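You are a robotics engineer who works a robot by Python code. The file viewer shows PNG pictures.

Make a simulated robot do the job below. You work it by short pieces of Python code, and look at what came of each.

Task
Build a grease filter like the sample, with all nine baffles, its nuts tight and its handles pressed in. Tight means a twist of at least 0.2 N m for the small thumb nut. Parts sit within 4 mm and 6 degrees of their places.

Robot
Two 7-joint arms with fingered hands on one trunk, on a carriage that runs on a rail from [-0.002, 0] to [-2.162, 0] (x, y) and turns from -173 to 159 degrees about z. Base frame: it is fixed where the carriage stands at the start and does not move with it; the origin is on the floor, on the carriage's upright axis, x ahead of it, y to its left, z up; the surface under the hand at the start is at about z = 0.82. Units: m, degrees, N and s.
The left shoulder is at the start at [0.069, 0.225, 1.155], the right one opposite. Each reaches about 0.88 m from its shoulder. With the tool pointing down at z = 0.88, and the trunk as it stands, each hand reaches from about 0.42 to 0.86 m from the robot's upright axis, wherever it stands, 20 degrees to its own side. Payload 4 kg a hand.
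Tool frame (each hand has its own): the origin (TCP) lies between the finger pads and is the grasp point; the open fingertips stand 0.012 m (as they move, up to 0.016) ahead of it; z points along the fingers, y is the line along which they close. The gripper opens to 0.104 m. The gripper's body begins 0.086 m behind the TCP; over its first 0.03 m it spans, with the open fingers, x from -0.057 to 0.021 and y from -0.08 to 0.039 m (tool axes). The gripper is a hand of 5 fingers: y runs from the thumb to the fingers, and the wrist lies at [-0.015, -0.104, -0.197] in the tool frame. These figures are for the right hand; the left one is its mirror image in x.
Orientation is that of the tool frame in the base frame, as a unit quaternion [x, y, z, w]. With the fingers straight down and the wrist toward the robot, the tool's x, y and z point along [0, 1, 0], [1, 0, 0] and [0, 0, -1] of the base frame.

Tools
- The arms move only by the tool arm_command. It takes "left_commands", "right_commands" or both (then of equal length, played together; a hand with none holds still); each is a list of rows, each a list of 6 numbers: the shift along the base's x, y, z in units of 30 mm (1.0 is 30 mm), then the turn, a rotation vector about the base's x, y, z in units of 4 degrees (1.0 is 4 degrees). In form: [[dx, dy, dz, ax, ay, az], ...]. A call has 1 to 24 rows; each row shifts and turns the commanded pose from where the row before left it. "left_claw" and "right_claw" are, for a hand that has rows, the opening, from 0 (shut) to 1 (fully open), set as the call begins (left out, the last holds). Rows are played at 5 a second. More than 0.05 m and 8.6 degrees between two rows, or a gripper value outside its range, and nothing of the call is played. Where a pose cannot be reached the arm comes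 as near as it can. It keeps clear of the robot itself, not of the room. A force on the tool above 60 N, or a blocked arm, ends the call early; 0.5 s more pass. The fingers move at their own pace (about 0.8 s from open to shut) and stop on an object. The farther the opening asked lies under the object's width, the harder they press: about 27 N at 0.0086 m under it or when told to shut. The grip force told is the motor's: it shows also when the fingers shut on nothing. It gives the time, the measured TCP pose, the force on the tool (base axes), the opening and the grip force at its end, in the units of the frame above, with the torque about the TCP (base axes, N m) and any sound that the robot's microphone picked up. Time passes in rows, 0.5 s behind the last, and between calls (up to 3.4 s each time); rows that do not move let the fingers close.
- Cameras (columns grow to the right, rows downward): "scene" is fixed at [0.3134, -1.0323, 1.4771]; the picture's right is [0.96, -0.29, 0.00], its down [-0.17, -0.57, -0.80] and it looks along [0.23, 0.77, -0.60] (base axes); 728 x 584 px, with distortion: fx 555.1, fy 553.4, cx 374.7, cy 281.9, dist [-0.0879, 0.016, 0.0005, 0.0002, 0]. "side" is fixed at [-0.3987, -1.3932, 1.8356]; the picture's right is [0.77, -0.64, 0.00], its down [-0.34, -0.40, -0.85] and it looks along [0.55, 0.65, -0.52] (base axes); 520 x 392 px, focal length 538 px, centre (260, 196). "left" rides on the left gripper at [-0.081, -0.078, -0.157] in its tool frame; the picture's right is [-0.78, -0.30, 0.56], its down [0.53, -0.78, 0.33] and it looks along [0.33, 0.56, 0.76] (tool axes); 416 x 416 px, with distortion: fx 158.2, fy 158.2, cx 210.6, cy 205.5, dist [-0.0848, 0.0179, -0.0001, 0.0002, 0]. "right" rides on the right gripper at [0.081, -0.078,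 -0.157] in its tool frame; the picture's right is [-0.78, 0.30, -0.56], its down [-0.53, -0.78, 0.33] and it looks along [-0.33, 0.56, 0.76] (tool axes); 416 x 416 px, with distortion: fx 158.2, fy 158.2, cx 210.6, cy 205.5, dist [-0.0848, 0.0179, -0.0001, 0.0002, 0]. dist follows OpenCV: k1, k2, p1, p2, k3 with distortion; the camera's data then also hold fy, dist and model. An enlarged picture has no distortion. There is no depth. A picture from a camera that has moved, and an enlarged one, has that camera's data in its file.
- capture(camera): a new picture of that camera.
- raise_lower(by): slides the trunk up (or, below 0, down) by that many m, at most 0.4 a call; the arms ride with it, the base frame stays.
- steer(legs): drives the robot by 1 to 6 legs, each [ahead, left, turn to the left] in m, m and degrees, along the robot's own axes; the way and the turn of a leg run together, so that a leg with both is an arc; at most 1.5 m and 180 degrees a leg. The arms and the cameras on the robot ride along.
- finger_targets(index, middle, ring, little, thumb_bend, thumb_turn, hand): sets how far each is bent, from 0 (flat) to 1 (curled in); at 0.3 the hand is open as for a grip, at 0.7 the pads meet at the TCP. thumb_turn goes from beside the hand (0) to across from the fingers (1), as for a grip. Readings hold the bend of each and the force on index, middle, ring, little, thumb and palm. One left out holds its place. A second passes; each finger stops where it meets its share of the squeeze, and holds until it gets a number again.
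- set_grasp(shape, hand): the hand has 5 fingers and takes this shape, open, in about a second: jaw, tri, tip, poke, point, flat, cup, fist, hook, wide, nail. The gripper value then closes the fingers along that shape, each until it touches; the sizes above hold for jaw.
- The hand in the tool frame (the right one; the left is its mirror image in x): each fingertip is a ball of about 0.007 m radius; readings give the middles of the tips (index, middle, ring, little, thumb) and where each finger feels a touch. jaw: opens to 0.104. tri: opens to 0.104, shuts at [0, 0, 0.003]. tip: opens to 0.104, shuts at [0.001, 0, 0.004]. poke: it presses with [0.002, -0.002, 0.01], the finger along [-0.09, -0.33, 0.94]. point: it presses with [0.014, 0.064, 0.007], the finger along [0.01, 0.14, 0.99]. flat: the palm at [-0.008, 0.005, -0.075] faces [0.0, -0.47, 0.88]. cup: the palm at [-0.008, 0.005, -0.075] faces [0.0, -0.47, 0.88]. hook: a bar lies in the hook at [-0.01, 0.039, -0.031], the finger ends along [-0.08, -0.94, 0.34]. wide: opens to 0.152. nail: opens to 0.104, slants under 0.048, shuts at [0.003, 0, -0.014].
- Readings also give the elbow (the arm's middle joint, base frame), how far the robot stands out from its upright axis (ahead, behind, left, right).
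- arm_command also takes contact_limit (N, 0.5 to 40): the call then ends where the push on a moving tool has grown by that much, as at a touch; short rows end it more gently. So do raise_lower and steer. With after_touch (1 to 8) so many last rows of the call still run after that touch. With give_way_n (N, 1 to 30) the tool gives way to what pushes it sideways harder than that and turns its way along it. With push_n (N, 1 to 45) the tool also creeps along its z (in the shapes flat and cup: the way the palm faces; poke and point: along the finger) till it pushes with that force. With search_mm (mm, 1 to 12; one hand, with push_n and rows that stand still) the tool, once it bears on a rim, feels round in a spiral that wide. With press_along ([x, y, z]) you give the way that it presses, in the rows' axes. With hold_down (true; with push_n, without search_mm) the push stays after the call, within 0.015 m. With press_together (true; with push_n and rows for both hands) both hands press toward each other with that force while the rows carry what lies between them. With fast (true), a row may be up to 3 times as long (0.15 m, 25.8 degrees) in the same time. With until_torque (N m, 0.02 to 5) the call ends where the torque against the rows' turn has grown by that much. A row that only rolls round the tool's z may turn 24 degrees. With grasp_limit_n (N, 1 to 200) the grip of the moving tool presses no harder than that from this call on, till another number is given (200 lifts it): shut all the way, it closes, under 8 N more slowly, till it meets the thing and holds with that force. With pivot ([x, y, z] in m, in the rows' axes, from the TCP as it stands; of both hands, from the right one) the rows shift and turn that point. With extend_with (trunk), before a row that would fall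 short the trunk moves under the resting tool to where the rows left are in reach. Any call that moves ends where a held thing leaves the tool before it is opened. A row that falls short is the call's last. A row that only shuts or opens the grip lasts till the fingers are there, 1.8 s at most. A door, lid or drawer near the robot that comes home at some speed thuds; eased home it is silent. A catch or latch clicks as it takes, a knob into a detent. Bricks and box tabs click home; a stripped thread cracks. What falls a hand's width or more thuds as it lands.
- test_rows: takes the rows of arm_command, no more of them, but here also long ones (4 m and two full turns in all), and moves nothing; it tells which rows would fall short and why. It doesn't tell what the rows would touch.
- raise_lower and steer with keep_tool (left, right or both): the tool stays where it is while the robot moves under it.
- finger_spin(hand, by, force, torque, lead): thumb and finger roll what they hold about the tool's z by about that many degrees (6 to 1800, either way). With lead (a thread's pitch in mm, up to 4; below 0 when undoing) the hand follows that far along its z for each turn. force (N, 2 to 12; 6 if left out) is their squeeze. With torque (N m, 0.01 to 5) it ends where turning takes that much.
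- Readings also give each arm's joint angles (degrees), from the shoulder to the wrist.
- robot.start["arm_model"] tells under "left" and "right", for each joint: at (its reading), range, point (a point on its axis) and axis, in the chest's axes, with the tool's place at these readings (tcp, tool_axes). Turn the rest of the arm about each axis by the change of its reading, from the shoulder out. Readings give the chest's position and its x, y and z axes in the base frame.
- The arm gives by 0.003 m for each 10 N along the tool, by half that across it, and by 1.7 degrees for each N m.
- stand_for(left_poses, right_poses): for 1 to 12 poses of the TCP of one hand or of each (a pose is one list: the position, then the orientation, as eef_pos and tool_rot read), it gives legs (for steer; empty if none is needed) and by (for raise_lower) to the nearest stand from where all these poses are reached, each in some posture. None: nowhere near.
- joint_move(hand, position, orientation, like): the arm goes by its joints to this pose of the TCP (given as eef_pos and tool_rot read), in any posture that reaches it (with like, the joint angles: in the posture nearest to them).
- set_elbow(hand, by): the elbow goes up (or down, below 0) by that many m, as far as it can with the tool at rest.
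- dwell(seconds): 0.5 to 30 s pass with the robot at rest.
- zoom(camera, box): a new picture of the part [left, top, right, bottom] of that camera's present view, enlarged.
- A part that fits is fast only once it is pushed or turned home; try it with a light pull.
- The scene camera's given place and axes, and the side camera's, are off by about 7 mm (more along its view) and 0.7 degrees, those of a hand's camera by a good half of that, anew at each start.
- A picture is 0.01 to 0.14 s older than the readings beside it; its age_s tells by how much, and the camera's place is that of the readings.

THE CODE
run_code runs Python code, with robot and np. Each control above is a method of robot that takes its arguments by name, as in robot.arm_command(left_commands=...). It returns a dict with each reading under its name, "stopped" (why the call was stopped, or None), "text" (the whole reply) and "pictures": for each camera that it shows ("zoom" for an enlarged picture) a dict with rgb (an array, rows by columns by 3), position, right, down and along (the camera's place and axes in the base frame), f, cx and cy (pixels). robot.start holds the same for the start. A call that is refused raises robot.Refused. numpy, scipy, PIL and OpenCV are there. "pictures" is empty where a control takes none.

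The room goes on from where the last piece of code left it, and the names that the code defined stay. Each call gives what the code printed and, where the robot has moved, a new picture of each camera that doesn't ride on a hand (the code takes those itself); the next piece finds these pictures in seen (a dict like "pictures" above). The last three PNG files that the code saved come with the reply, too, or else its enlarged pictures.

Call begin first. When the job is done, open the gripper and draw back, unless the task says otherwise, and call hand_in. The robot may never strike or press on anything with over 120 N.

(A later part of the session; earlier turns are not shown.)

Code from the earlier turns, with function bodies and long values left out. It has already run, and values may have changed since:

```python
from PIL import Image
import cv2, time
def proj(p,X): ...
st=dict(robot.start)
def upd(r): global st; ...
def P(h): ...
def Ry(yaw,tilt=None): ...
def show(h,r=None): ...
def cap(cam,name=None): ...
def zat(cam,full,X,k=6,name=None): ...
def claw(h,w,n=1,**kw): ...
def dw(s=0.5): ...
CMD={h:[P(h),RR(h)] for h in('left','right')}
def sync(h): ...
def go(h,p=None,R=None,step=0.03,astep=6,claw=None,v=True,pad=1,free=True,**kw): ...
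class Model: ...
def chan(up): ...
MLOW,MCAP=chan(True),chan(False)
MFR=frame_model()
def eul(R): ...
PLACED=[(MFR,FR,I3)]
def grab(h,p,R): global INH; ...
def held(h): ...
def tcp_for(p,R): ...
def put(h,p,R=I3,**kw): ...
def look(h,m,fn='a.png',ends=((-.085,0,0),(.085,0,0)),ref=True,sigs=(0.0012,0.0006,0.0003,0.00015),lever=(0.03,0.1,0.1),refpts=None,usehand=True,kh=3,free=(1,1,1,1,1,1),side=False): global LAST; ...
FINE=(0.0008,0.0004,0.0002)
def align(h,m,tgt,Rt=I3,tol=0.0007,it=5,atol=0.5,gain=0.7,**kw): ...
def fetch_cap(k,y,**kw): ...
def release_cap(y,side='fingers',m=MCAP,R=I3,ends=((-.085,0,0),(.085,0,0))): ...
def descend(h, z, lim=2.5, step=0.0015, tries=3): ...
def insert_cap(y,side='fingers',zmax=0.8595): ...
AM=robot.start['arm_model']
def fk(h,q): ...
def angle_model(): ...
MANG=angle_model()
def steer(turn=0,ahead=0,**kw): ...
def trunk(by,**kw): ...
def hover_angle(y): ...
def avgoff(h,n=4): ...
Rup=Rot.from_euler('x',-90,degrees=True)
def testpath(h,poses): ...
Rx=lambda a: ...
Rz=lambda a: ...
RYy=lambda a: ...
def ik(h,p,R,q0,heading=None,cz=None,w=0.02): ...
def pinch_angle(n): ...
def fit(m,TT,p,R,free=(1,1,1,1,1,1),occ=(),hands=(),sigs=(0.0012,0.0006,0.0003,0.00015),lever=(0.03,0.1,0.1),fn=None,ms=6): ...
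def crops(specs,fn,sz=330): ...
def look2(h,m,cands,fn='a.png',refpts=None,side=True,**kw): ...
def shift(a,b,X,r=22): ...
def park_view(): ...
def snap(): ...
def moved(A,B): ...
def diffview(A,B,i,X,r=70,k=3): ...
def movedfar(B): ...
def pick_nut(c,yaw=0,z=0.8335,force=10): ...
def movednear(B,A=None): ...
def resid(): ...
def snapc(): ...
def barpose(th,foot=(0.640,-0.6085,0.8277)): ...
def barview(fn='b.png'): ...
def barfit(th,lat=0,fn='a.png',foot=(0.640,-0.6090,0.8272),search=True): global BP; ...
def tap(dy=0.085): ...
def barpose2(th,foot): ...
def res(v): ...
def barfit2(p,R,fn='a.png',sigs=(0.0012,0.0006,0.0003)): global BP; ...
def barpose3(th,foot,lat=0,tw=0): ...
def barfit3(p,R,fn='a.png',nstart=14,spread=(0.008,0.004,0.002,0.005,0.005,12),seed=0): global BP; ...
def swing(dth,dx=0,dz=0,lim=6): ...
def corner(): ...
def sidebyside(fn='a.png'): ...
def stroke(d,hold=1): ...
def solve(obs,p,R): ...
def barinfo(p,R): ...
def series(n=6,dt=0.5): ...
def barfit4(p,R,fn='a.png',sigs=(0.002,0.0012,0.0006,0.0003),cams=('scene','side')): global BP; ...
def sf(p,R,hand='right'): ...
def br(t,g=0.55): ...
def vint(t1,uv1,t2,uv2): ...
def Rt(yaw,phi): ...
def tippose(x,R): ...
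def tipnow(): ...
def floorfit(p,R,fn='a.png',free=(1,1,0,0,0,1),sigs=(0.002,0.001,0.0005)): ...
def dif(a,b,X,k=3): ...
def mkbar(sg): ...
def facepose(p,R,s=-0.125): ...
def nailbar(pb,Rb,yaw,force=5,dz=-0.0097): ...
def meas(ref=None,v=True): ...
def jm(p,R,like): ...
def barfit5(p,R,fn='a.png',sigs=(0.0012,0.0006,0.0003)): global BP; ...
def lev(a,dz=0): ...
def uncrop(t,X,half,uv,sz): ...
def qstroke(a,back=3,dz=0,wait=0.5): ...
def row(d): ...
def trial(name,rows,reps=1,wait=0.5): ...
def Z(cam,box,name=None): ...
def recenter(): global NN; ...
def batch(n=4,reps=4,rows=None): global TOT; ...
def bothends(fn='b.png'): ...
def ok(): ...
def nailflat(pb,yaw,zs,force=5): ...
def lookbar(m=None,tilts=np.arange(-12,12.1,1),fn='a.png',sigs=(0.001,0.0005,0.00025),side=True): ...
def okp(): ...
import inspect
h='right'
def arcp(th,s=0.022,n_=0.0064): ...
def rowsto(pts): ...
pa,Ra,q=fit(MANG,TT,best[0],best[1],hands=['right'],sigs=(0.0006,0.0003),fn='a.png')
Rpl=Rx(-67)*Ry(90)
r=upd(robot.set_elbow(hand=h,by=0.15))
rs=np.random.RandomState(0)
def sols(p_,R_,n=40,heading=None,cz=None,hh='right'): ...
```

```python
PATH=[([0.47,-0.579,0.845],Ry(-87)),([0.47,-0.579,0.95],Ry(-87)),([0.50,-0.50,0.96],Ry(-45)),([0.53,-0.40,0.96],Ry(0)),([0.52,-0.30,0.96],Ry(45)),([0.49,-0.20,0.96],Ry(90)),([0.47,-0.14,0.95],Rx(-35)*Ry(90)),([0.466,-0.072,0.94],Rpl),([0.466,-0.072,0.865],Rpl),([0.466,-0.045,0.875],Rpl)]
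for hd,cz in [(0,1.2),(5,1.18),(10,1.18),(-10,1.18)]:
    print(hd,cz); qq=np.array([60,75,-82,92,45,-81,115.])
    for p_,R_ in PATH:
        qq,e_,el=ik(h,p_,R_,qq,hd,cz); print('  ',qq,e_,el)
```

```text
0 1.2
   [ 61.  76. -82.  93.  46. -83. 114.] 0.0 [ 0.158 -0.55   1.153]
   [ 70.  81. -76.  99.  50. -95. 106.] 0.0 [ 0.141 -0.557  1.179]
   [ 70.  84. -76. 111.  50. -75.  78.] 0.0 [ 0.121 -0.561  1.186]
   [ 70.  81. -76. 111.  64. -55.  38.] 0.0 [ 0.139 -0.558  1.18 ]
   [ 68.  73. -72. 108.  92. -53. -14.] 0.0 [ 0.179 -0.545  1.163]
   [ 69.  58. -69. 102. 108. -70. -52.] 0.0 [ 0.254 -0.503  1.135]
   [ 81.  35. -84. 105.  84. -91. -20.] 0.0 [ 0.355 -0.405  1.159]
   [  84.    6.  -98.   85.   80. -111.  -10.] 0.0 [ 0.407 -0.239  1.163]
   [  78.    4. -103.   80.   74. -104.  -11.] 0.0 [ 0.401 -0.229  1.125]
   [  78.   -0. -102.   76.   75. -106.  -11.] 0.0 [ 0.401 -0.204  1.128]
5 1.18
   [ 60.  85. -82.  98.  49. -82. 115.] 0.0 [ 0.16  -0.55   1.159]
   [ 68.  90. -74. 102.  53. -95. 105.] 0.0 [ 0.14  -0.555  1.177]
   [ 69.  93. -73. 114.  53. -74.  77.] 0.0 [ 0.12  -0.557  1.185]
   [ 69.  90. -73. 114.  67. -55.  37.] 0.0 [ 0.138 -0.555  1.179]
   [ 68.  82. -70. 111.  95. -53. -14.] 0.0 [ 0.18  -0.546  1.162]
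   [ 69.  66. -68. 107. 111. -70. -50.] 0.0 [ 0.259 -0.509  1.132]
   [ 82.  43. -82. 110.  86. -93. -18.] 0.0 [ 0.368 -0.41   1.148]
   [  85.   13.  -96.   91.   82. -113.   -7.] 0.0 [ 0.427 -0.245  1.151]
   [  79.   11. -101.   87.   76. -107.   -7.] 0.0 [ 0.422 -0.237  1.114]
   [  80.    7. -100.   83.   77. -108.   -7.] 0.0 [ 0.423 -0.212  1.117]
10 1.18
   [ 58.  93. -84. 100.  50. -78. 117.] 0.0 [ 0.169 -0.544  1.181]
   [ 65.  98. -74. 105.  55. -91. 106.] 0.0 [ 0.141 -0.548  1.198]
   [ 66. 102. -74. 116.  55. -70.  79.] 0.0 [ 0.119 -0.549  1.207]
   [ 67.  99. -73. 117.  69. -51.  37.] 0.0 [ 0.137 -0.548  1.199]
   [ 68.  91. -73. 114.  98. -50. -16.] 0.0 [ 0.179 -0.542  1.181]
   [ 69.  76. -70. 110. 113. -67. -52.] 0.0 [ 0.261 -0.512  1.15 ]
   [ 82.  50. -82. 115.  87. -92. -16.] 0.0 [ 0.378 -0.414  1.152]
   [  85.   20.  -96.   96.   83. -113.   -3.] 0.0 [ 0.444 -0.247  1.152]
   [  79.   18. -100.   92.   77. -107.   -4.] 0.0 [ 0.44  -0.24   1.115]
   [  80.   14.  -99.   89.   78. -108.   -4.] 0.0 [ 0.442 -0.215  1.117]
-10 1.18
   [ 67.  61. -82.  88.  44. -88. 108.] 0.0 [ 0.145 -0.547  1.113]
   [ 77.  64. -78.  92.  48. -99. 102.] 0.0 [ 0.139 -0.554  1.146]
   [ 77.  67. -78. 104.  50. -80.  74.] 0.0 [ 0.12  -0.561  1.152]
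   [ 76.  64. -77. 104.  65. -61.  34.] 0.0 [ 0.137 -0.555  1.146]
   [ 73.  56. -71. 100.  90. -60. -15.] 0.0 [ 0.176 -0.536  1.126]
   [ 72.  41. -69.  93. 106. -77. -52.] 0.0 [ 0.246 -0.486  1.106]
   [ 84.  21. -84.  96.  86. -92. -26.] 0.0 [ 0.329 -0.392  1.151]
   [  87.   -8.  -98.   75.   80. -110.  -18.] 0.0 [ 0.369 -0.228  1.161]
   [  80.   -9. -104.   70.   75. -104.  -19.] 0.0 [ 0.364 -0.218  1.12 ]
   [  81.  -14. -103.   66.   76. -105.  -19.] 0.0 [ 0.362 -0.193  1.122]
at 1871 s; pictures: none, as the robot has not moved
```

```python
go(h,[0.50,-0.52,1.10]); print(st['right_joint angles'],st['right_elbow'])
trunk(0.04); steer(-18); show(h); print(st['right_joint angles'],st['right_elbow'])
def preview(q1,q2,hh='right'):
    c=np.array(st['chest position']); Rc=Rz(st['robot x, y, heading'][2])
    for s in np.linspace(0,1,7):
        a_,b_,pts_=fk(hh,np.array(q1)*(1-s)+np.array(q2)*s); print(np.round(Rc.apply(a_)+c,2),np.round(Rc.apply(pts_[3])+c,2),np.round(Rc.apply(pts_[5])+c,2))
qt,e_,el=ik(h,[0.52,-0.55,1.08],Ry(-60),np.array([70,81,-76,99,50,-85,90.])); print(qt,e_,el)
preview(st['right_joint angles'],qt)
```

```text
right t 1872.6 p [ 0.4997 -0.5168  1.1017] ypr [-87.   0.  -0.] F [0.1, 0.9, 0.4] T [0.0, 0.02, 0.04] w 0.0139 gf 0.0 ff [0.1, 0.1, 0.0, 0.0, 0.0, 0.0] stop None
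[87.9, 6.5, 64.7, 106.4, -91.5, -78.3, -5.9] [0.4786, -0.1224, 1.1643]
[-0.0008, 0.0003, 1.2027] None
[]
[-0.0005, -0.0025, 2.5] None
[]
right t 1875.2 p [ 0.3153 -0.6468  1.1409] ypr [-104.9   -0.1   -0. ] F [0.2, 0.3, 0.6] T [-0.03, 0.03, 0.02] w 0.0139 gf 0.0 ff [0.0, 0.0, 0.0, 0.1, 0.0, 0.1] stop None
[88.5, 6.6, 64.7, 106.1, -91.9, -78.2, -6.0] [0.416, -0.2649, 1.2033]
[ 81.  83. -68. 100.  55. -95.  74.] 0.0 [ 0.155 -0.553  1.201]
[ 0.32 -0.64  1.14] [ 0.42 -0.26  1.2 ] [ 0.33 -0.54  1.34]
[ 0.33 -0.7   1.32] [ 0.4  -0.33  1.2 ] [ 0.29 -0.52  1.44]
[ 0.37 -0.67  1.49] [ 0.37 -0.39  1.2 ] [ 0.29 -0.46  1.5 ]
[ 0.46 -0.58  1.55] [ 0.33 -0.45  1.2 ] [ 0.33 -0.41  1.52]
[ 0.57 -0.52  1.47] [ 0.28 -0.49  1.2 ] [ 0.39 -0.38  1.48]
[ 0.6  -0.52  1.28] [ 0.22 -0.53  1.2 ] [ 0.44 -0.4   1.39]
[ 0.52 -0.55  1.08] [ 0.15 -0.55  1.2 ] [ 0.45 -0.47  1.27]
at 1875 s; pictures: scene, side
```

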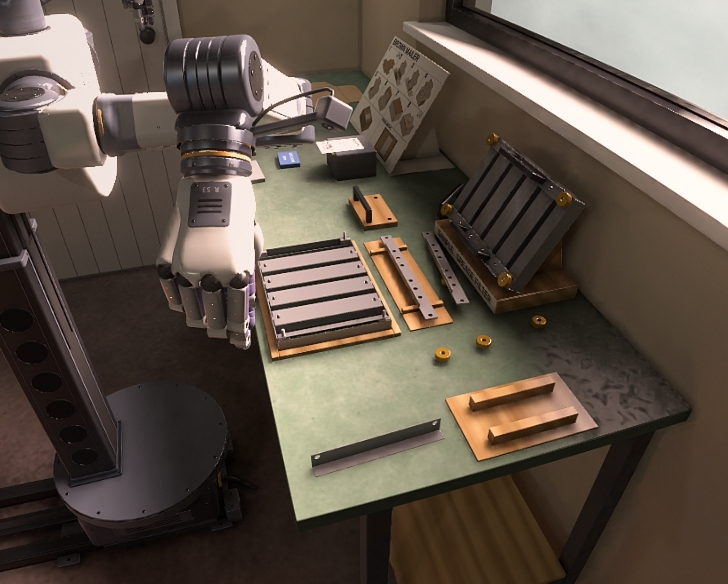

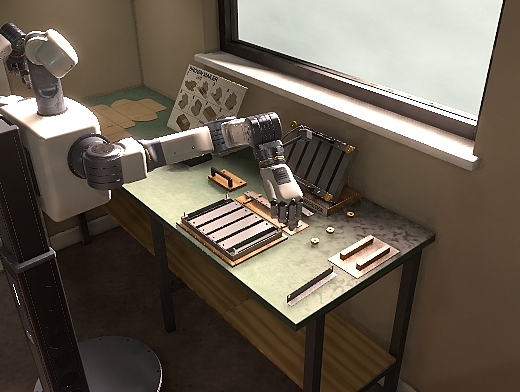

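```python
if jm([0.52,-0.55,1.08],Ry(-60),qt):
    testpath(h,[([0.47,-0.579,0.93],Ry(-87))]+PATH)
```

```text
ik [ 81.  83. -68. 100.  55. -95.  74.] 0.0 [ 0.155 -0.553  1.201]
right t 1880.5 p [ 0.5207 -0.5496  1.0788] ypr [-59.9   0.1  -0. ] F [0.7, -0.3, -0.8] T [-0.05, 0.01, 0.01] w 0.0139 gf 0.1 ff [0.0, 0.0, 0.1, 0.1, 0.1, 0.1] stop None
[75.4, 81.8, -61.0, 99.9, 54.0, -95.6, 73.1] [0.1564, -0.5502, 1.1958]
every row is in reach
at 1881 s; pictures: scene, side
```

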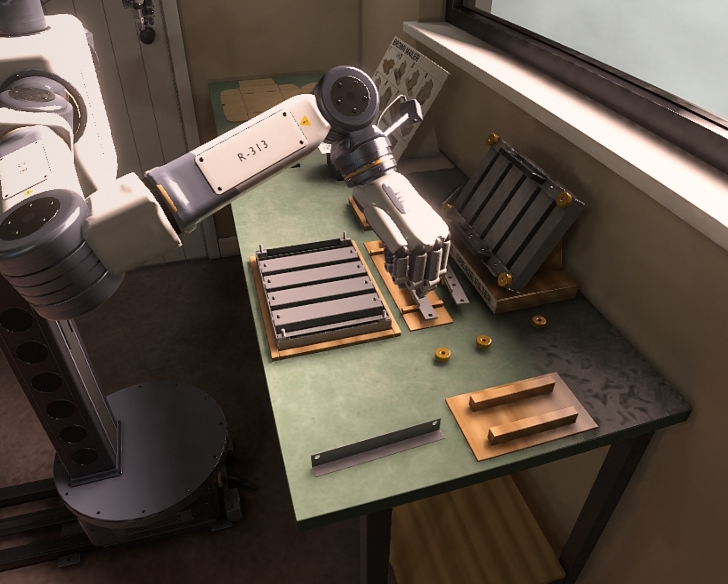

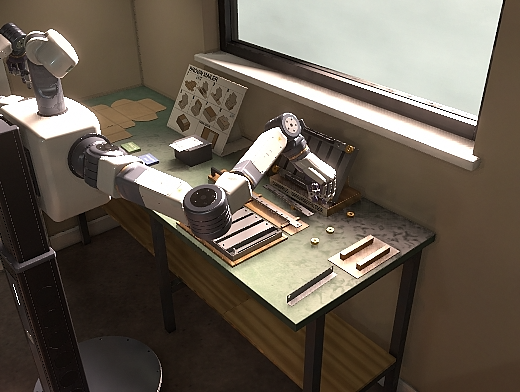

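```python
def pinch_angle2(p,R):
    yw=eul(R*Rup.inv())[2]; zt=p[2]+0.005
    go(h,[p[0],p[1]+0.0012,0.92],Ry(-90+yw),claw=0.012/0.104,v=False,grasp_limit_n=15); print(st['right_joint angles'],st['right_elbow'])
    go(h,[p[0],p[1]+0.0012,0.868],step=0.015); o=avgoff(h,3); print(st['right_fingertips'])
    r=go(h,np.array([p[0],p[1]+0.0012,zt])-o,step=0.002,contact_limit=2.5,free=False)
    if r['stopped'] and P(h)[2]>zt+0.002: return False
    crops([('scene',p,0.035),('side',p,0.035),('right',p,0.035)],'b.png')
    claw(h,0.0,4,grasp_limit_n=15); show(h); print(st['right_fingertips'])
    grab(h,p,R)
    go(h,CMD[h][0]+[0,0,0.004],step=0.002,v=False,free=False); go(h,CMD[h][0]+[0,0,0.03],step=0.008); dw()
    look(h,MANG,ref=False,sigs=(0.003,0.0015,0.0007,0.0003)); print(st['right_fingertips']); return True
print(pinch_angle2(pa,Ra)); print(okp(), INH[0], eul(INH[1]))
```

```text
[58.2, 83.1, -69.7, 99.3, 49.1, -90.5, 108.7] [0.1458, -0.5567, 1.1802]
right t 1883.7 p [ 0.4689 -0.5792  0.8675] ypr [-87.1  -0.1   0.1] F [0.3, 0.1, -0.5] T [-0.02, 0.01, 0.03] w 0.0139 gf 0.1 ff [0.1, 0.1, 0.0, 0.0, 0.0, 0.0] stop None
[[-0.0008  0.0004  0.0003]
 [ 0.0001 -0.0004 -0.0001]
 [ 0.     -0.0004 -0.0003]]
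[[0.0013, 0.0119, 0.0023], [-0.0092, -0.0037, -0.0469], [-0.0252, -0.0067, -0.0547], [-0.0365, -0.0079, -0.0629], [-0.0001, -0.0136, 0.0033]]
right t 1890.3 p [ 0.468  -0.5785  0.8451] ypr [-87.1  -0.1   0.1] F [0.2, 0.2, 0.8] T [0.0, 0.0, -0.03] w 0.0139 gf 0.1 ff [0.1, 0.1, 0.1, 0.1, 0.0, 0.1] stop None
right t 1892.4 p [ 0.4681 -0.5784  0.8452] ypr [-87.1  -0.1   0.1] F [0.4, 0.2, 0.3] T [0.0, 0.02, -0.03] w 0.0003 gf 15.3 ff [13.7, 0.0, 0.0, 0.0, 13.7, 0.1] stop None
[[0.0007, 0.0064, 0.0034], [-0.0089, -0.0034, -0.0567], [-0.0254, -0.0063, -0.0638], [-0.0373, -0.0069, -0.0685], [0.0002, -0.004, 0.0013]]
right t 1894.7 p [ 0.4686 -0.5785  0.8784] ypr [-87.1  -0.1   0.2] F [1.3, 0.3, -0.3] T [0.0, -0.01, 0.0] w 0.0003 gf 15.0 ff [13.1, 0.0, 0.0, 0.0, 13.0, 0.0] stop None
part [ 0.47   -0.5784  0.8752] [-84.07   0.45  11.92] q 1.0 vs guess [0.7 1.  1.4]
[[0.0007, 0.0064, 0.0034], [-0.0091, -0.0019, -0.0581], [-0.0237, -0.0051, -0.0645], [-0.0374, -0.0051, -0.0711], [-0.0015, -0.0044, 0.0019]]
True
True [0.0004 0.0003 0.0037] [95.83 -0.56 -9.  ]
at 1895 s; pictures: scene, side, b.png, a.png
```

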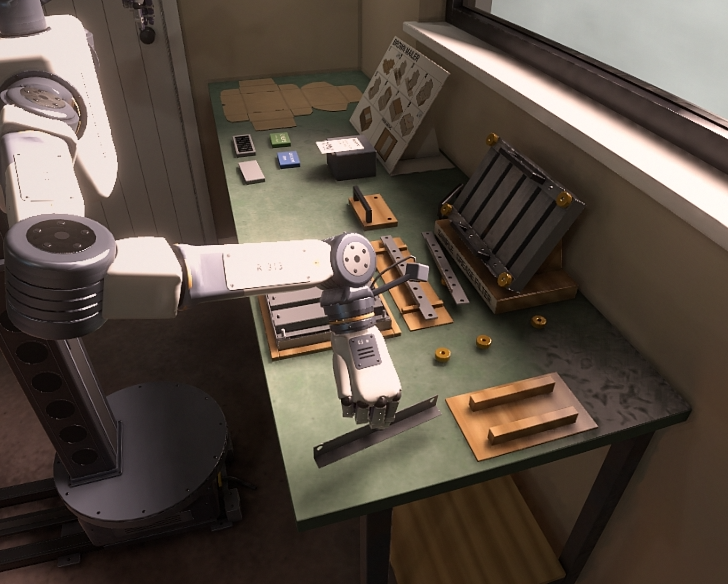

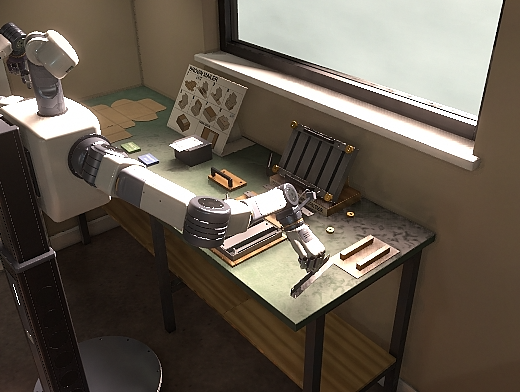

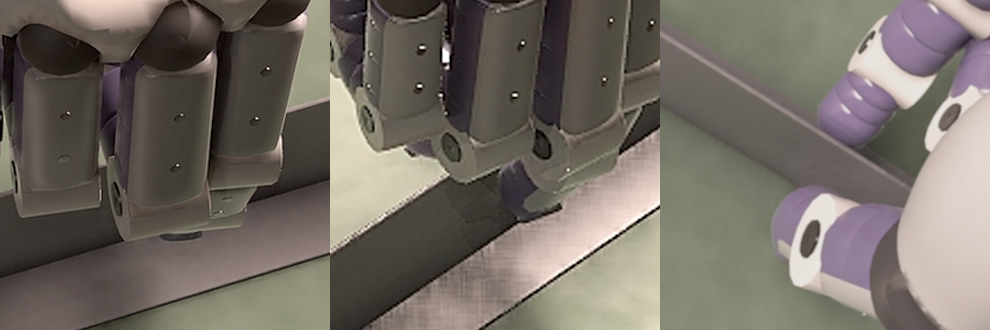

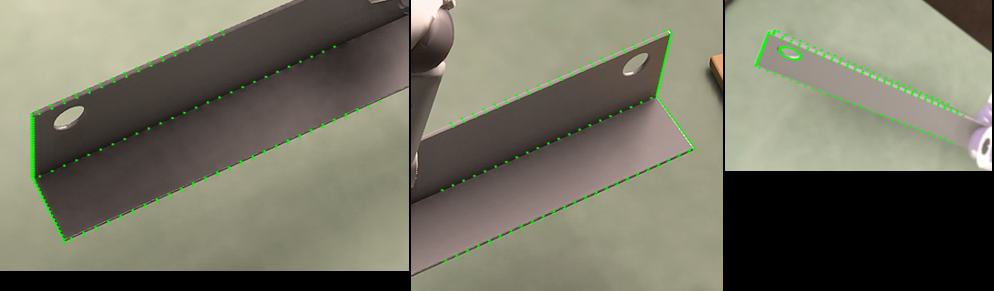

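```python
go(h,CMD[h][0]+[0,0,0.03],step=0.01); dw(1.5)
look(h,MANG,ref=False,sigs=(0.002,0.001,0.0005,0.0003)); print(st['right_fingertips'],INH[0], eul(INH[1]))
RT2=Rx(21)*Rz(180)
a_,b_=tcp_for(np.array([0.466,-0.0754,0.89]),RT2); print(a_,b_.as_matrix())
a2,_=tcp_for(np.array([0.466,-0.0754,0.86]),RT2)
CARRY=[([0.47,-0.579,0.95],Ry(-87)),([0.50,-0.50,0.96],Ry(-45)),([0.53,-0.40,0.96],Ry(0)),([0.52,-0.30,0.96],Ry(45)),([0.49,-0.20,0.96],Ry(82)),([0.47,-0.14,0.95],Rx(-35)*Ry(82)),(a_+[0,0,0.04],b_)]
testpath(h,CARRY+[(a2,b_),(a2+[0,0.025,0.01],b_)])
```

```text
right t 1896.3 p [ 0.4686 -0.5779  0.91  ] ypr [-87.1  -0.1   0.2] F [-0.4, -0.6, -1.1] T [-0.02, -0.01, -0.02] w 0.0003 gf 15.0 ff [13.3, 0.0, 0.1, 0.0, 13.2, 0.1] stop None
part [ 0.4698 -0.5778  0.905 ] [-84.2    0.22  10.27] q 1.08 vs guess [ 0.1  0.5 -0.5]
[[0.0007, 0.0064, 0.0034], [-0.0091, -0.0019, -0.0581], [-0.0237, -0.0051, -0.0645], [-0.0374, -0.0051, -0.0711], [-0.0002, -0.0057, 0.002]] [ 0.0006 -0.0002  0.0042] [95.65 -0.34 -7.37]
[ 0.4666 -0.0716  0.8918] [[-0.9917  0.1282 -0.0059]
 [ 0.0627  0.4442 -0.8937]
 [-0.112  -0.8867 -0.4486]]
every row is in reach
at 1898 s; pictures: scene, side, a.png
```

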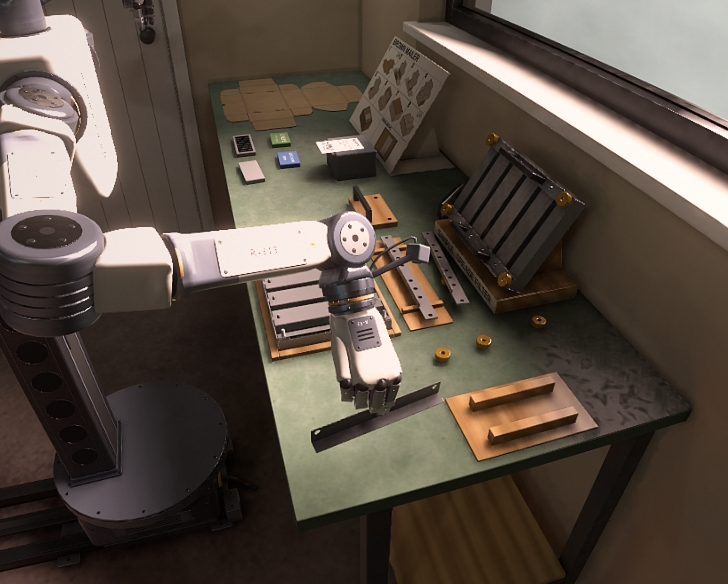

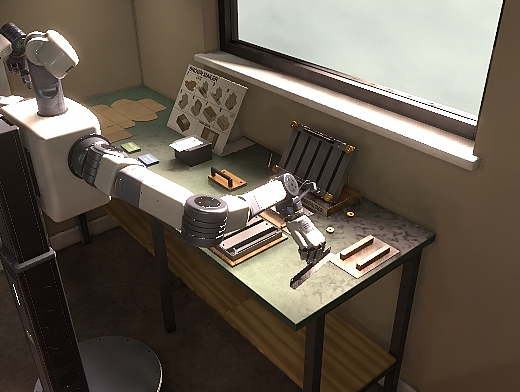

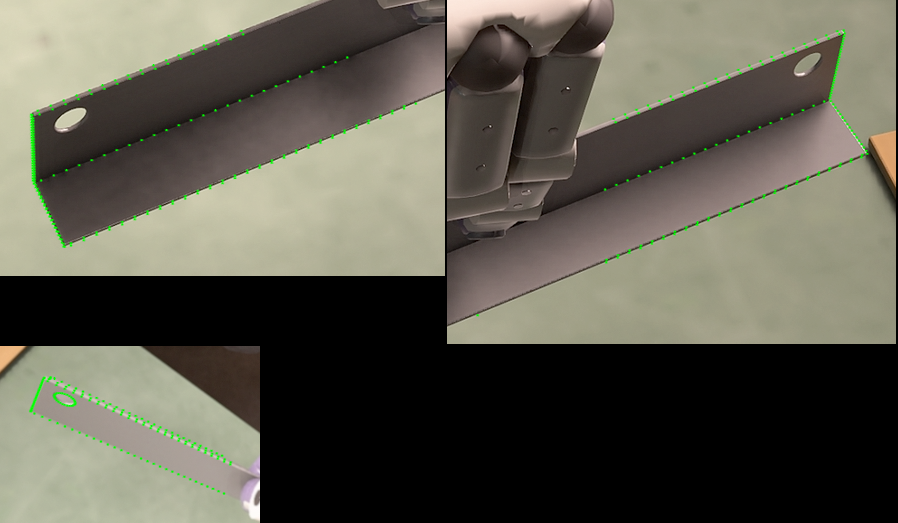

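```python
for p_,R_ in CARRY:
    go(h,p_,R_,step=0.015,astep=5); print('   ',st['right_joint angles'],st['right_elbow'])
    if not okp() or st['right_elbow'][2]<1.0: break
dw(); look(h,MANG,ref=False,sigs=(0.003,0.0015,0.0007,0.0003)); print(st['right_fingertips'],INH[0], eul(INH[1]))
```

```text
right t 1899.2 p [ 0.4695 -0.5789  0.9493] ypr [-87.1  -0.   -0.3] F [-0.6, 0.1, -0.2] T [-0.01, 0.0, -0.01] w 0.0003 gf 14.7 ff [13.4, 0.0, 0.1, 0.0, 13.2, 0.1] stop None
    [65.4, 84.3, -72.7, 100.7, 50.5, -94.1, 106.4] [0.1422, -0.5533, 1.1829]
right t 1901.7 p [ 0.5005 -0.4988  0.96  ] ypr [-45.2  -0.   -0.1] F [-0.3, 0.2, -0.2] T [0.0, 0.03, 0.03] w 0.0004 gf 14.8 ff [13.3, 0.0, 0.1, 0.0, 13.1, 0.0] stop None
    [64.0, 87.8, -70.9, 112.1, 49.9, -74.1, 78.8] [0.1229, -0.5587, 1.1936]
right t 1904.1 p [ 0.5295 -0.4015  0.9607] ypr [-0.   0.1  0.1] F [-0.8, 0.5, -1.5] T [-0.02, -0.01, 0.0] w 0.0004 gf 14.6 ff [13.2, 0.0, 0.0, 0.0, 13.1, 0.0] stop None
    [63.0, 84.7, -69.0, 112.4, 64.1, -54.2, 37.3] [0.1406, -0.5573, 1.1832]
right t 1906.6 p [ 0.5212 -0.2996  0.9589] ypr [45.1 -0.2  0.3] F [0.6, 0.5, -0.6] T [-0.02, 0.0, 0.02] w 0.0 gf 14.9 ff [13.0, 0.0, 0.0, 0.0, 12.9, 0.0] stop None
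    [64.3, 76.7, -69.0, 109.2, 91.9, -51.6, -14.6] [0.1783, -0.5465, 1.1696]
right t 1908.7 p [ 0.4891 -0.1989  0.9602] ypr [82.  -0.1 -0. ] F [0.6, 0.4, -1.1] T [0.0, 0.04, 0.0] w 0.0 gf 15.3 ff [13.4, 0.0, 0.0, 0.0, 13.1, 0.0] stop None
    [69.8, 64.2, -72.1, 107.7, 105.8, -63.6, -43.1] [0.2469, -0.5128, 1.1497]
right t 1910.8 p [ 0.4696 -0.139   0.9505] ypr [ 81.9   0.3 -35.1] F [-0.3, 1.1, -1.5] T [-0.03, 0.03, 0.0] w 0.0 gf 15.2 ff [13.5, 0.0, 0.0, 0.1, 12.9, 0.0] stop None
    [81.8, 39.5, -84.5, 110.5, 80.2, -89.4, -10.6] [0.3574, -0.4125, 1.1612]
right t 1912.8 p [ 0.4686 -0.0719  0.9306] ypr [ 82.6   0.2 -63.3] F [-1.3, -0.2, -0.2] T [0.01, 0.01, 0.01] w 0.0 gf 15.4 ff [13.5, 0.1, 0.1, 0.1, 12.8, 0.0] stop None
    [89.4, 10.1, -104.2, 91.5, 81.9, -101.6, -1.0] [0.4167, -0.2517, 1.1948]
part [ 0.4663 -0.0763  0.9281] [ -21.79   -0.38 -179.78] q 1.29 vs guess [-0.4 -0.8 -1.5]
[[0.0007, 0.0062, 0.0038], [-0.0091, -0.0019, -0.0581], [-0.0237, -0.0051, -0.0645], [-0.0374, -0.0051, -0.0711], [0.0001, -0.0039, 0.0025]] [0.0011 0.0007 0.0056] [94.86 -0.33 -7.81]
at 1913 s; pictures: scene, side, a.png
```

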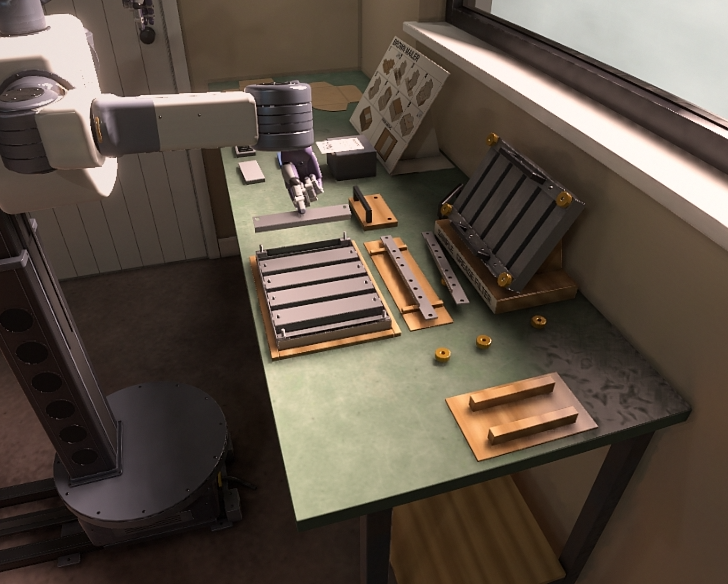

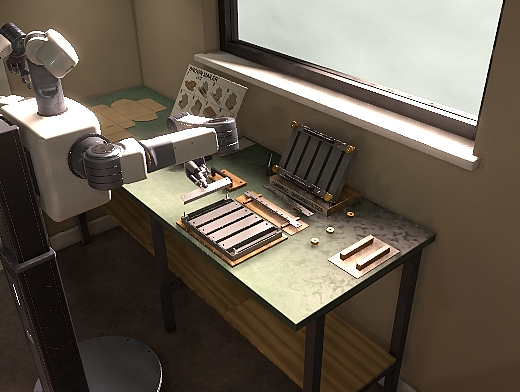

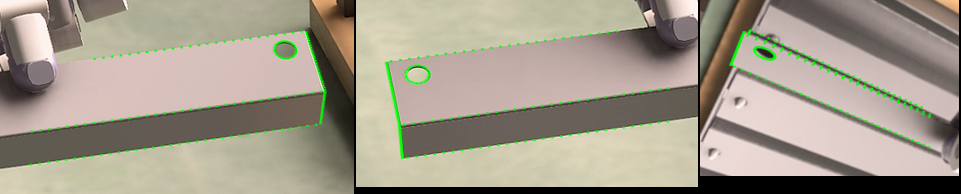

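```python
tg=np.array([0.466,-0.0754,0.880])
put(h,tg+[0,0,0.015],RT2,step=0.008,free=False)
print(align(h,MANG,tg,RT2,tol=0.0006,it=4,side=True)); print(st['right_fingertips'],INH[0], eul(INH[1])); show(h)
crops([('scene',[0.378,-0.0754,0.868],0.025),('scene',[0.554,-0.0754,0.868],0.025),('right',[0.378,-0.0754,0.868],0.025),('side',[0.378,-0.0754,0.868],0.025)],'b.png')
```

```text
right t 1914.8 p [ 0.4659 -0.0703  0.8984] ypr [ 82.4   0.1 -63.9] F [0.5, -0.1, -0.2] T [0.04, 0.01, -0.02] w 0.0 gf 15.2 ff [13.5, 0.0, 0.0, 0.1, 12.9, 0.0] stop None
hand cam sees frame off by [-3.11  1.06  0.  ] [ 0.    0.   -0.26] 1.07
part [ 0.4647 -0.0755  0.8814] [ -21.14   -0.19 -179.69] q 1.07 vs guess [-1.3 -0.1  1.4]
hand cam sees frame off by [-0.31  1.93  0.  ] [ 0.    0.   -0.16] 1.02
part [ 0.4655 -0.0759  0.8805] [-20.69  -0.38 179.69] q 1.1 vs guess [-0.1 -0.4  0. ]
True
[[0.0007, 0.0062, 0.0038], [-0.0091, -0.0019, -0.0581], [-0.0237, -0.0051, -0.0645], [-0.0374, -0.0051, -0.0711], [0.0001, -0.0039, 0.0025]] [ 0.0023 -0.001   0.0055] [95.07 -0.03 -8.23]
right t 1917.2 p [ 0.4681 -0.0712  0.8823] ypr [ 82.3   0.6 -64.2] F [0.2, -0.5, -0.7] T [0.01, 0.0, 0.0] w 0.0 gf 14.6 ff [13.5, 0.0, 0.1, 0.0, 12.9, 0.0] stop None
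at 1917 s; pictures: scene, side, a.png, b.png
```

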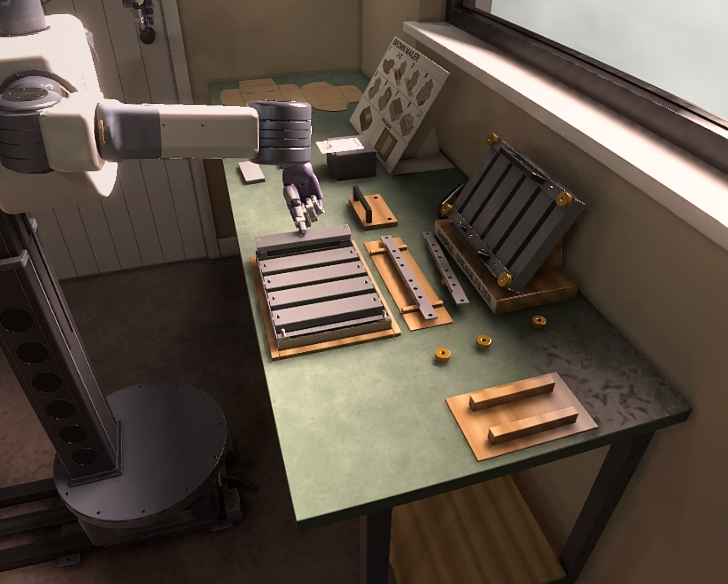

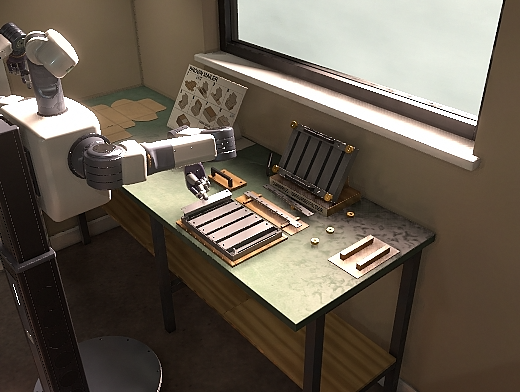

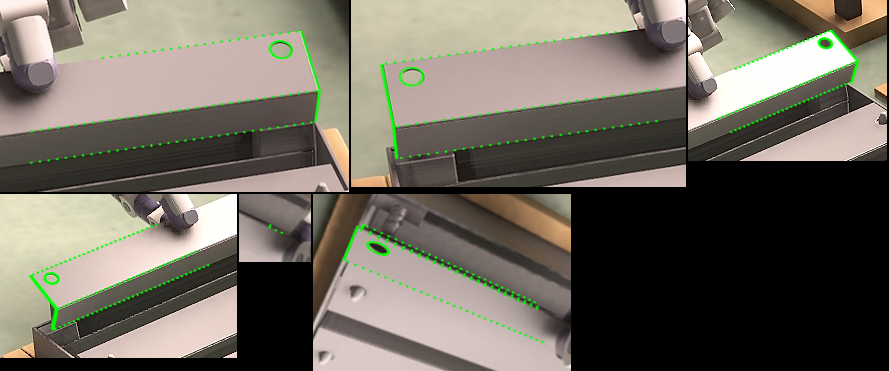

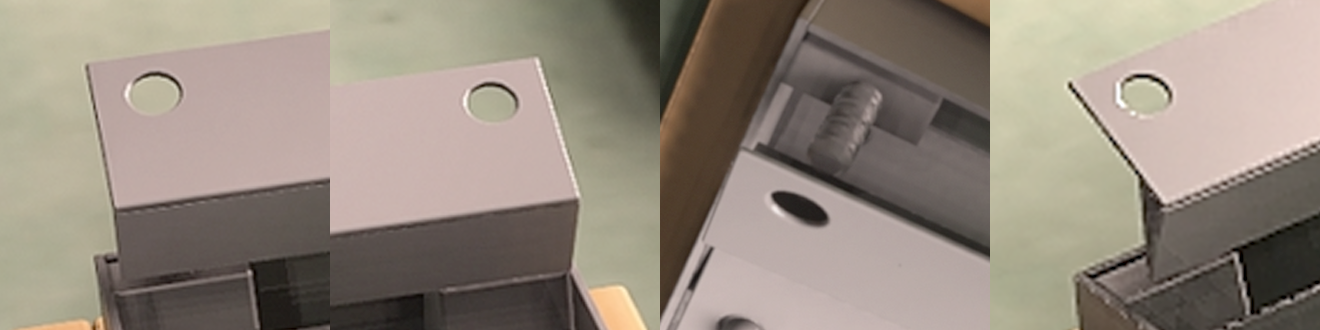

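```python
put(h,[0.466,-0.0754,0.877],RT2,free=False,v=False)
descend(h,0.8715,lim=2.0); dw()
look(h,MANG,sigs=FINE,side=True); print(st['right_fingertips'],INH[0], eul(INH[1]))
def studs(y=-0.0754,z=0.866,fn='b.png'): crops([('scene',[0.378,y,z],0.022),('scene',[0.554,y,z],0.022),(h,[0.378,y,z],0.022),('side',[0.378,y,z],0.022)],fn)
studs()
```

```text
right t 1918.8 p [ 0.4685 -0.0704  0.8732] ypr [ 82.   -0.1 -63.9] F [-0.6, -0.1, -0.9] T [0.02, 0.0, 0.03] w 0.0 gf 14.9 ff [13.4, 0.0, 0.0, 0.1, 12.8, 0.0] stop None
hand cam sees frame off by [-3.48  4.66  0.  ] [ 0.    0.   -0.29] 1.07
part [ 0.4662 -0.0764  0.8719] [ -21.      0.04 -179.47] q 1.06 vs guess [ 0.2 -1.   0.4]
[[0.0007, 0.0062, 0.0038], [-0.0091, -0.0019, -0.0581], [-0.0237, -0.0051, -0.0645], [-0.0374, -0.0051, -0.0711], [0.0001, -0.0039, 0.0025]] [ 0.002  -0.0018  0.0062] [95.07 -0.53 -8.43]
at 1919 s; pictures: scene, side, a.png, b.png
```

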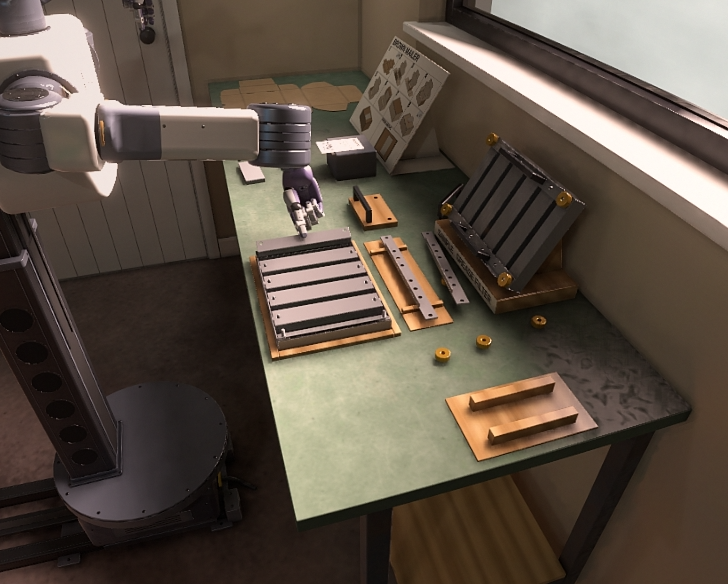

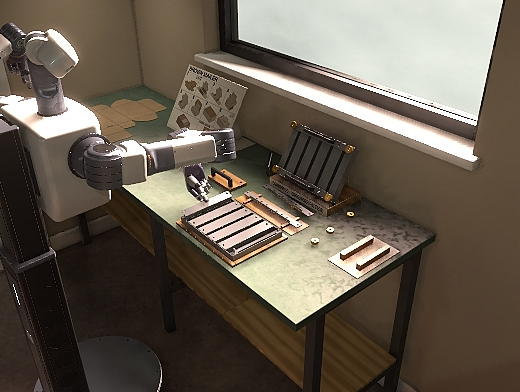

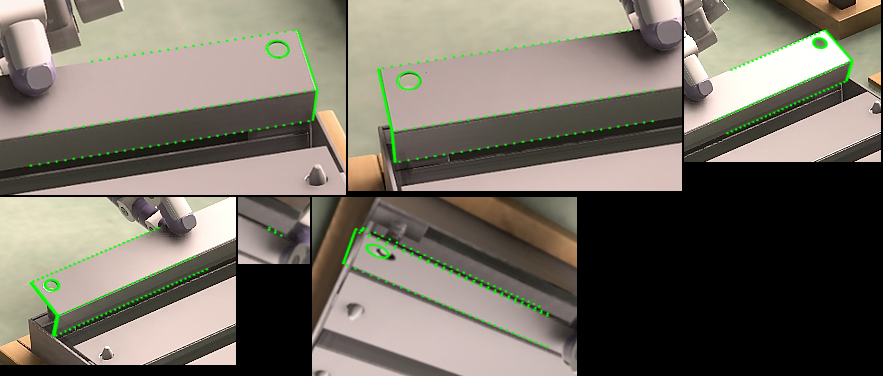

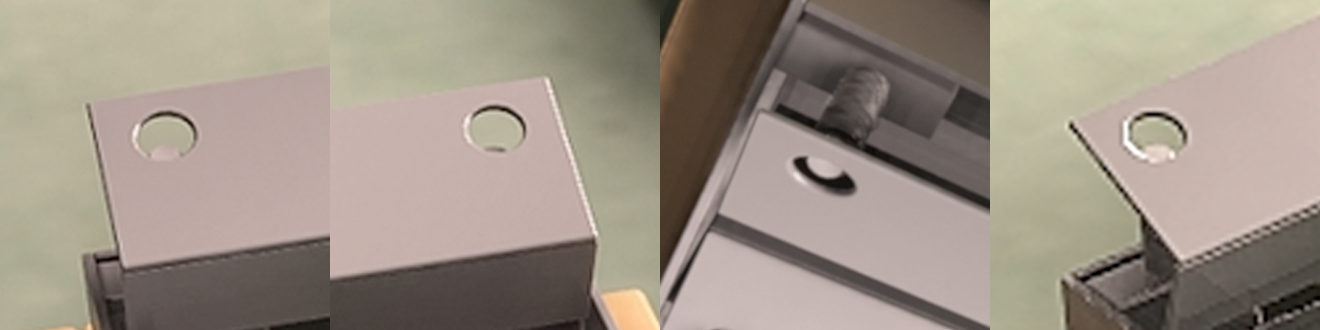

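```python
put(h,[0.466,-0.0757,0.8715],RT2,free=False,v=False)
descend(h,0.866,lim=2.0); dw(); show(h); studs()
```

```text
right t 1921.1 p [ 0.4685 -0.0705  0.8672] ypr [ 81.7   0.4 -64. ] F [-0.3, 0.2, -1.9] T [0.02, 0.0, 0.01] w 0.0 gf 14.8 ff [13.5, 0.0, 0.0, 0.1, 12.9, 0.0] stop None
right t 1921.6 p [ 0.4687 -0.0705  0.8675] ypr [ 81.7   0.4 -64. ] F [-0.1, 0.2, -0.5] T [-0.03, -0.01, -0.01] w 0.0 gf 15.1 ff [13.8, 0.1, 0.1, 0.0, 13.4, 0.0] stop None
at 1922 s; pictures: scene, side, b.png
```

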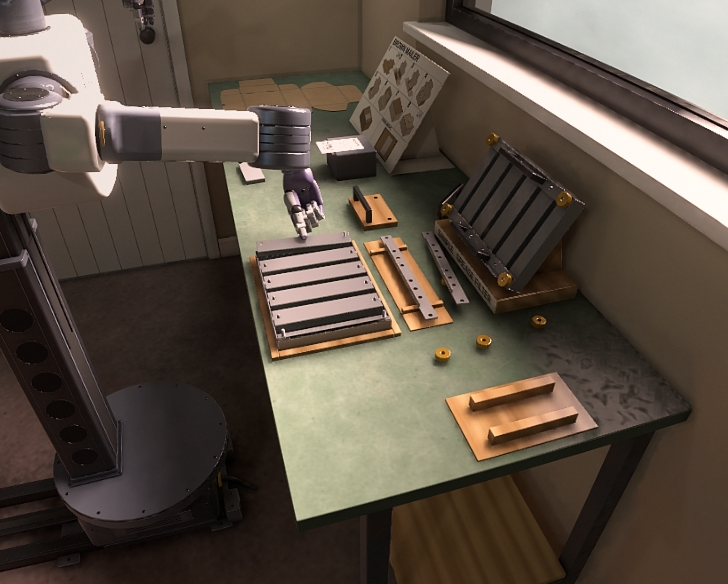

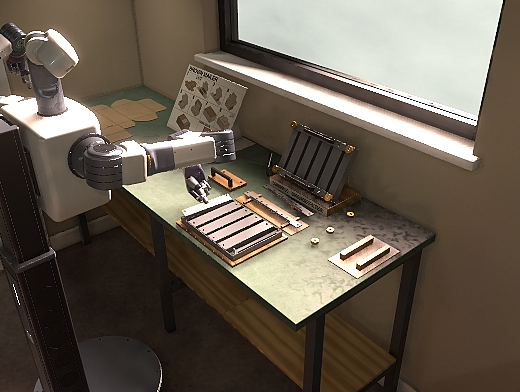

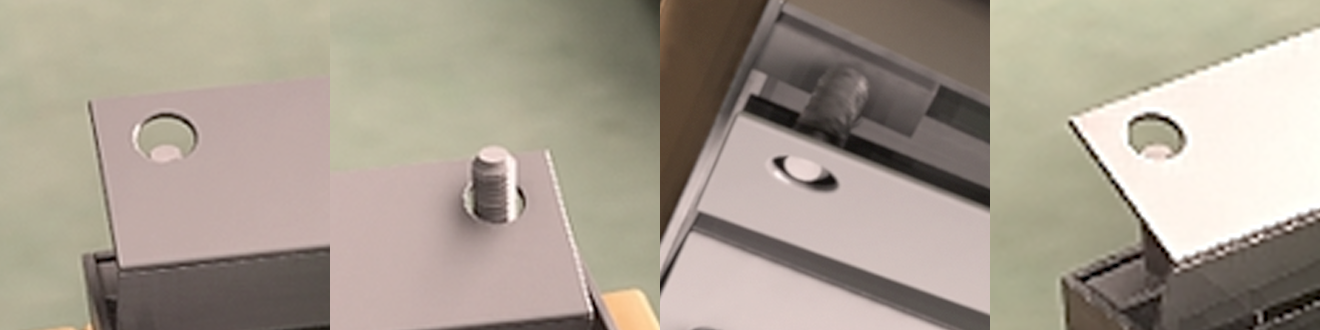

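```python
crops([('scene',[0.374,-0.088,0.853],0.018),('side',[0.374,-0.088,0.853],0.018),('right',[0.374,-0.085,0.853],0.025)],'b.png',sz=450)
p_,R_=held(h); grab(h,p_,RYy(3)*R_)
look(h,MANG,sigs=(0.002,0.001,0.0005,0.0003),side=True); print(st['right_fingertips'],INH[0], eul(INH[1]))
p_,R_=held(h)
for s in (-1,1): print(s,[np.round(p_+R_.apply(v),4) for v in ([s*0.088,0,0],[s*0.097,0.02,-0.018])])
```

```text
hand cam sees frame off by [-2.72  1.82  0.  ] [ 0.    0.   -0.24] 0.99
part [ 0.4661 -0.0754  0.8657] [ -21.04   -3.39 -179.69] q 1.06 vs guess [ 0.1  0.3 -0.3]
[[0.0018, 0.0044, 0.0044], [-0.0091, -0.0019, -0.0581], [-0.0237, -0.0051, -0.0645], [-0.0374, -0.0051, -0.0711], [0.0002, -0.0054, 0.0019]] [ 0.002  -0.0013  0.0061] [ 95.03   0.68 -11.61]
-1 [array([ 0.5539, -0.0749,  0.8605]), array([ 0.5616, -0.0871,  0.836 ])]
1 [array([ 0.3782, -0.0759,  0.8709]), array([ 0.3679, -0.0881,  0.8475])]
at 1922 s; pictures: b.png, a.png
```

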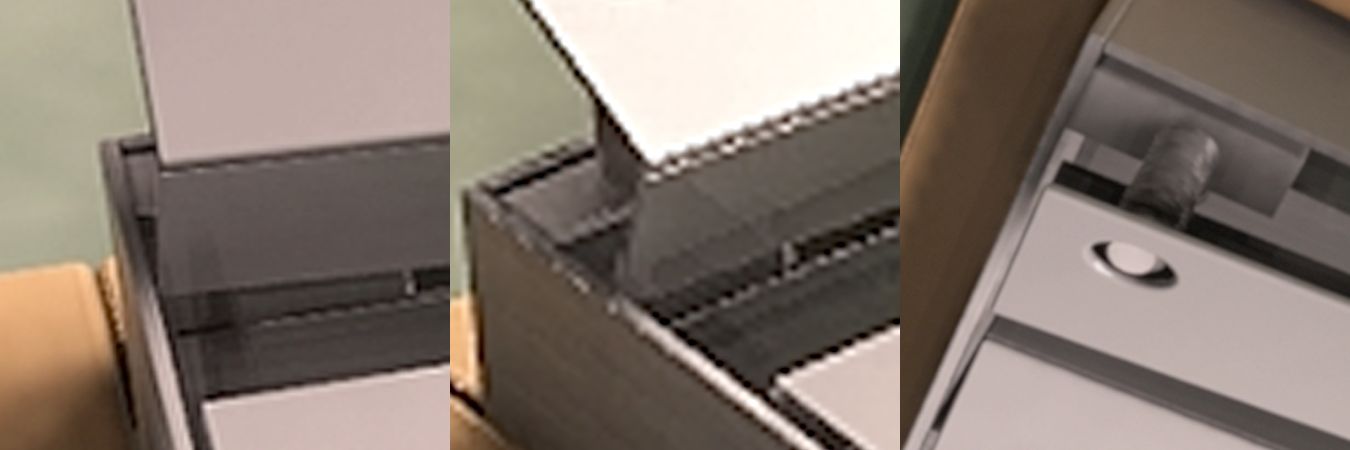

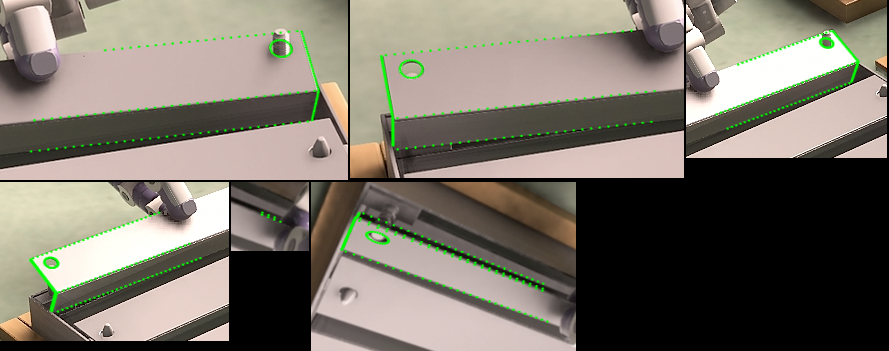

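```python
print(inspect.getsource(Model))
for nm,m in (('MLOW',MLOW),('MANG',MANG),('MFR',MFR),('MCAP',MCAP)):
    print(nm,[k for k in vars(m)])
print([(np.round(p,4),np.round(eul(R),1)) for m,p,R in PLACED])
```

```text
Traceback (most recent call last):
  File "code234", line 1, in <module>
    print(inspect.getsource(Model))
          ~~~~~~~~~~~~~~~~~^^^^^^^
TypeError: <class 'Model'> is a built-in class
at 1922 s; pictures: none, as the robot has not moved
```

```python
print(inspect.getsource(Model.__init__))
for nm,m in (('MLOW',MLOW),('MANG',MANG),('MFR',MFR)):
    print(nm,{k:(np.shape(v) if not isinstance(v,list) else len(v)) for k,v in vars(m).items()})
print([(np.round(p,4),np.round(eul(R),1)) for m,p,R in PLACED])
```

```text
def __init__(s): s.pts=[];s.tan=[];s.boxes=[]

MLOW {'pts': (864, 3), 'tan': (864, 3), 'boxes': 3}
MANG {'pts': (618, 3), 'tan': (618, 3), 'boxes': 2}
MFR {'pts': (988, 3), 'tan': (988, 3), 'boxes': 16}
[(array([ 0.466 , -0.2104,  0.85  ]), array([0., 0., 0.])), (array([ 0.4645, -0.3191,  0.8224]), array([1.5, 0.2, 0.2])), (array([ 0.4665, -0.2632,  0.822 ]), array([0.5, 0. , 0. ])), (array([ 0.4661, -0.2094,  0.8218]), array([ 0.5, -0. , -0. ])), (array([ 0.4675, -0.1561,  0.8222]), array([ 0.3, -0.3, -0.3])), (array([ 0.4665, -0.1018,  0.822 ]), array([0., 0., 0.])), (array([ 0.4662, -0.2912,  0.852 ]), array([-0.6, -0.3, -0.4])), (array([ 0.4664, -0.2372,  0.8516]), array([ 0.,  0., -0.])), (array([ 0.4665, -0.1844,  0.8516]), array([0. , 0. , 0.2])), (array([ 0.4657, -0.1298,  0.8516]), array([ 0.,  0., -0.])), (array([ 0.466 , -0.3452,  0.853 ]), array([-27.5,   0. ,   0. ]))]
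at 1922 s; pictures: none, as the robot has not moved
```

```python
for nm,m in (('MLOW',MLOW),('MANG',MANG),('MFR',MFR)):
    print(nm)
    for b_ in m.boxes: print('  ',np.round(np.array(b_[0]),4),np.round(np.array(b_[1]),4))
f_=cap('scene'); t_=zat('scene',f_,np.array([0.385,-0.088,0.85]),6)
im=np.ascontiguousarray((255*(t_['rgb']/255.)**0.6).astype(np.uint8))
u,v=proj(t_,np.array([0.385,-0.088,0.85]))[0]; r_=130; S_=900/(2*r_)
M_=np.array([[S_,0,450-u*S_],[0,S_,450-v*S_]]); im=cv2.warpAffine(im,M_,(900,900),flags=cv2.INTER_CUBIC); im0=im.copy()
def dr(A,B,c):
    a1=proj(t_,np.array(A))[0]; b1=proj(t_,np.array(B))[0]; cv2.line(im,tuple(int(x) for x in M_@np.r_[a1,1]),tuple(int(x) for x in M_@np.r_[b1,1]),c,1)
dr([0.368,-0.069,0.85],[0.368,-0.12,0.85],(255,0,0))
dr([0.369,-0.0824,0.840],[0.42,-0.0824,0.840],(0,255,0))
dr([0.368,-0.0814,0.850],[0.39,-0.0814,0.850],(0,255,255))
Image.fromarray(np.hstack([im0,im])).save('b.png')
```

```text
MLOW
   [-0.097 -0.02   0.   ] [0.097 0.02  0.001]
   [-0.097 -0.02   0.   ] [ 0.097 -0.019  0.018]
   [-0.097  0.019  0.   ] [0.097 0.02  0.018]
MANG
   [-0.097 -0.007 -0.001] [0.097 0.02  0.   ]
   [-0.097  0.019 -0.018] [0.097 0.02  0.   ]
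MFR
   [-0.098 -0.139 -0.028] [-0.078 -0.131  0.   ]
   [-0.098 -0.085 -0.028] [-0.078 -0.077  0.   ]
   [-0.098 -0.031 -0.028] [-0.078 -0.023  0.   ]
   [-0.098  0.023 -0.028] [-0.078  0.031  0.   ]
   [-0.098  0.077 -0.028] [-0.078  0.085  0.   ]
   [-0.098  0.131 -0.028] [-0.078  0.139  0.   ]
   [-0.0995 -0.1425 -0.03  ] [-0.098   0.1425  0.    ]
   [-0.0995 -0.1425 -0.03  ] [ 0.0995 -0.141   0.    ]
   [ 0.078 -0.139 -0.028] [ 0.098 -0.131  0.   ]
   [ 0.078 -0.085 -0.028] [ 0.098 -0.077  0.   ]
   [ 0.078 -0.031 -0.028] [ 0.098 -0.023  0.   ]
   [ 0.078  0.023 -0.028] [0.098 0.031 0.   ]
   [ 0.078  0.077 -0.028] [0.098 0.085 0.   ]
   [ 0.078  0.131 -0.028] [0.098 0.139 0.   ]
   [ 0.098  -0.1425 -0.03  ] [0.0995 0.1425 0.    ]
   [-0.0995  0.141  -0.03  ] [0.0995 0.1425 0.    ]
at 1922 s; pictures: b.png
```

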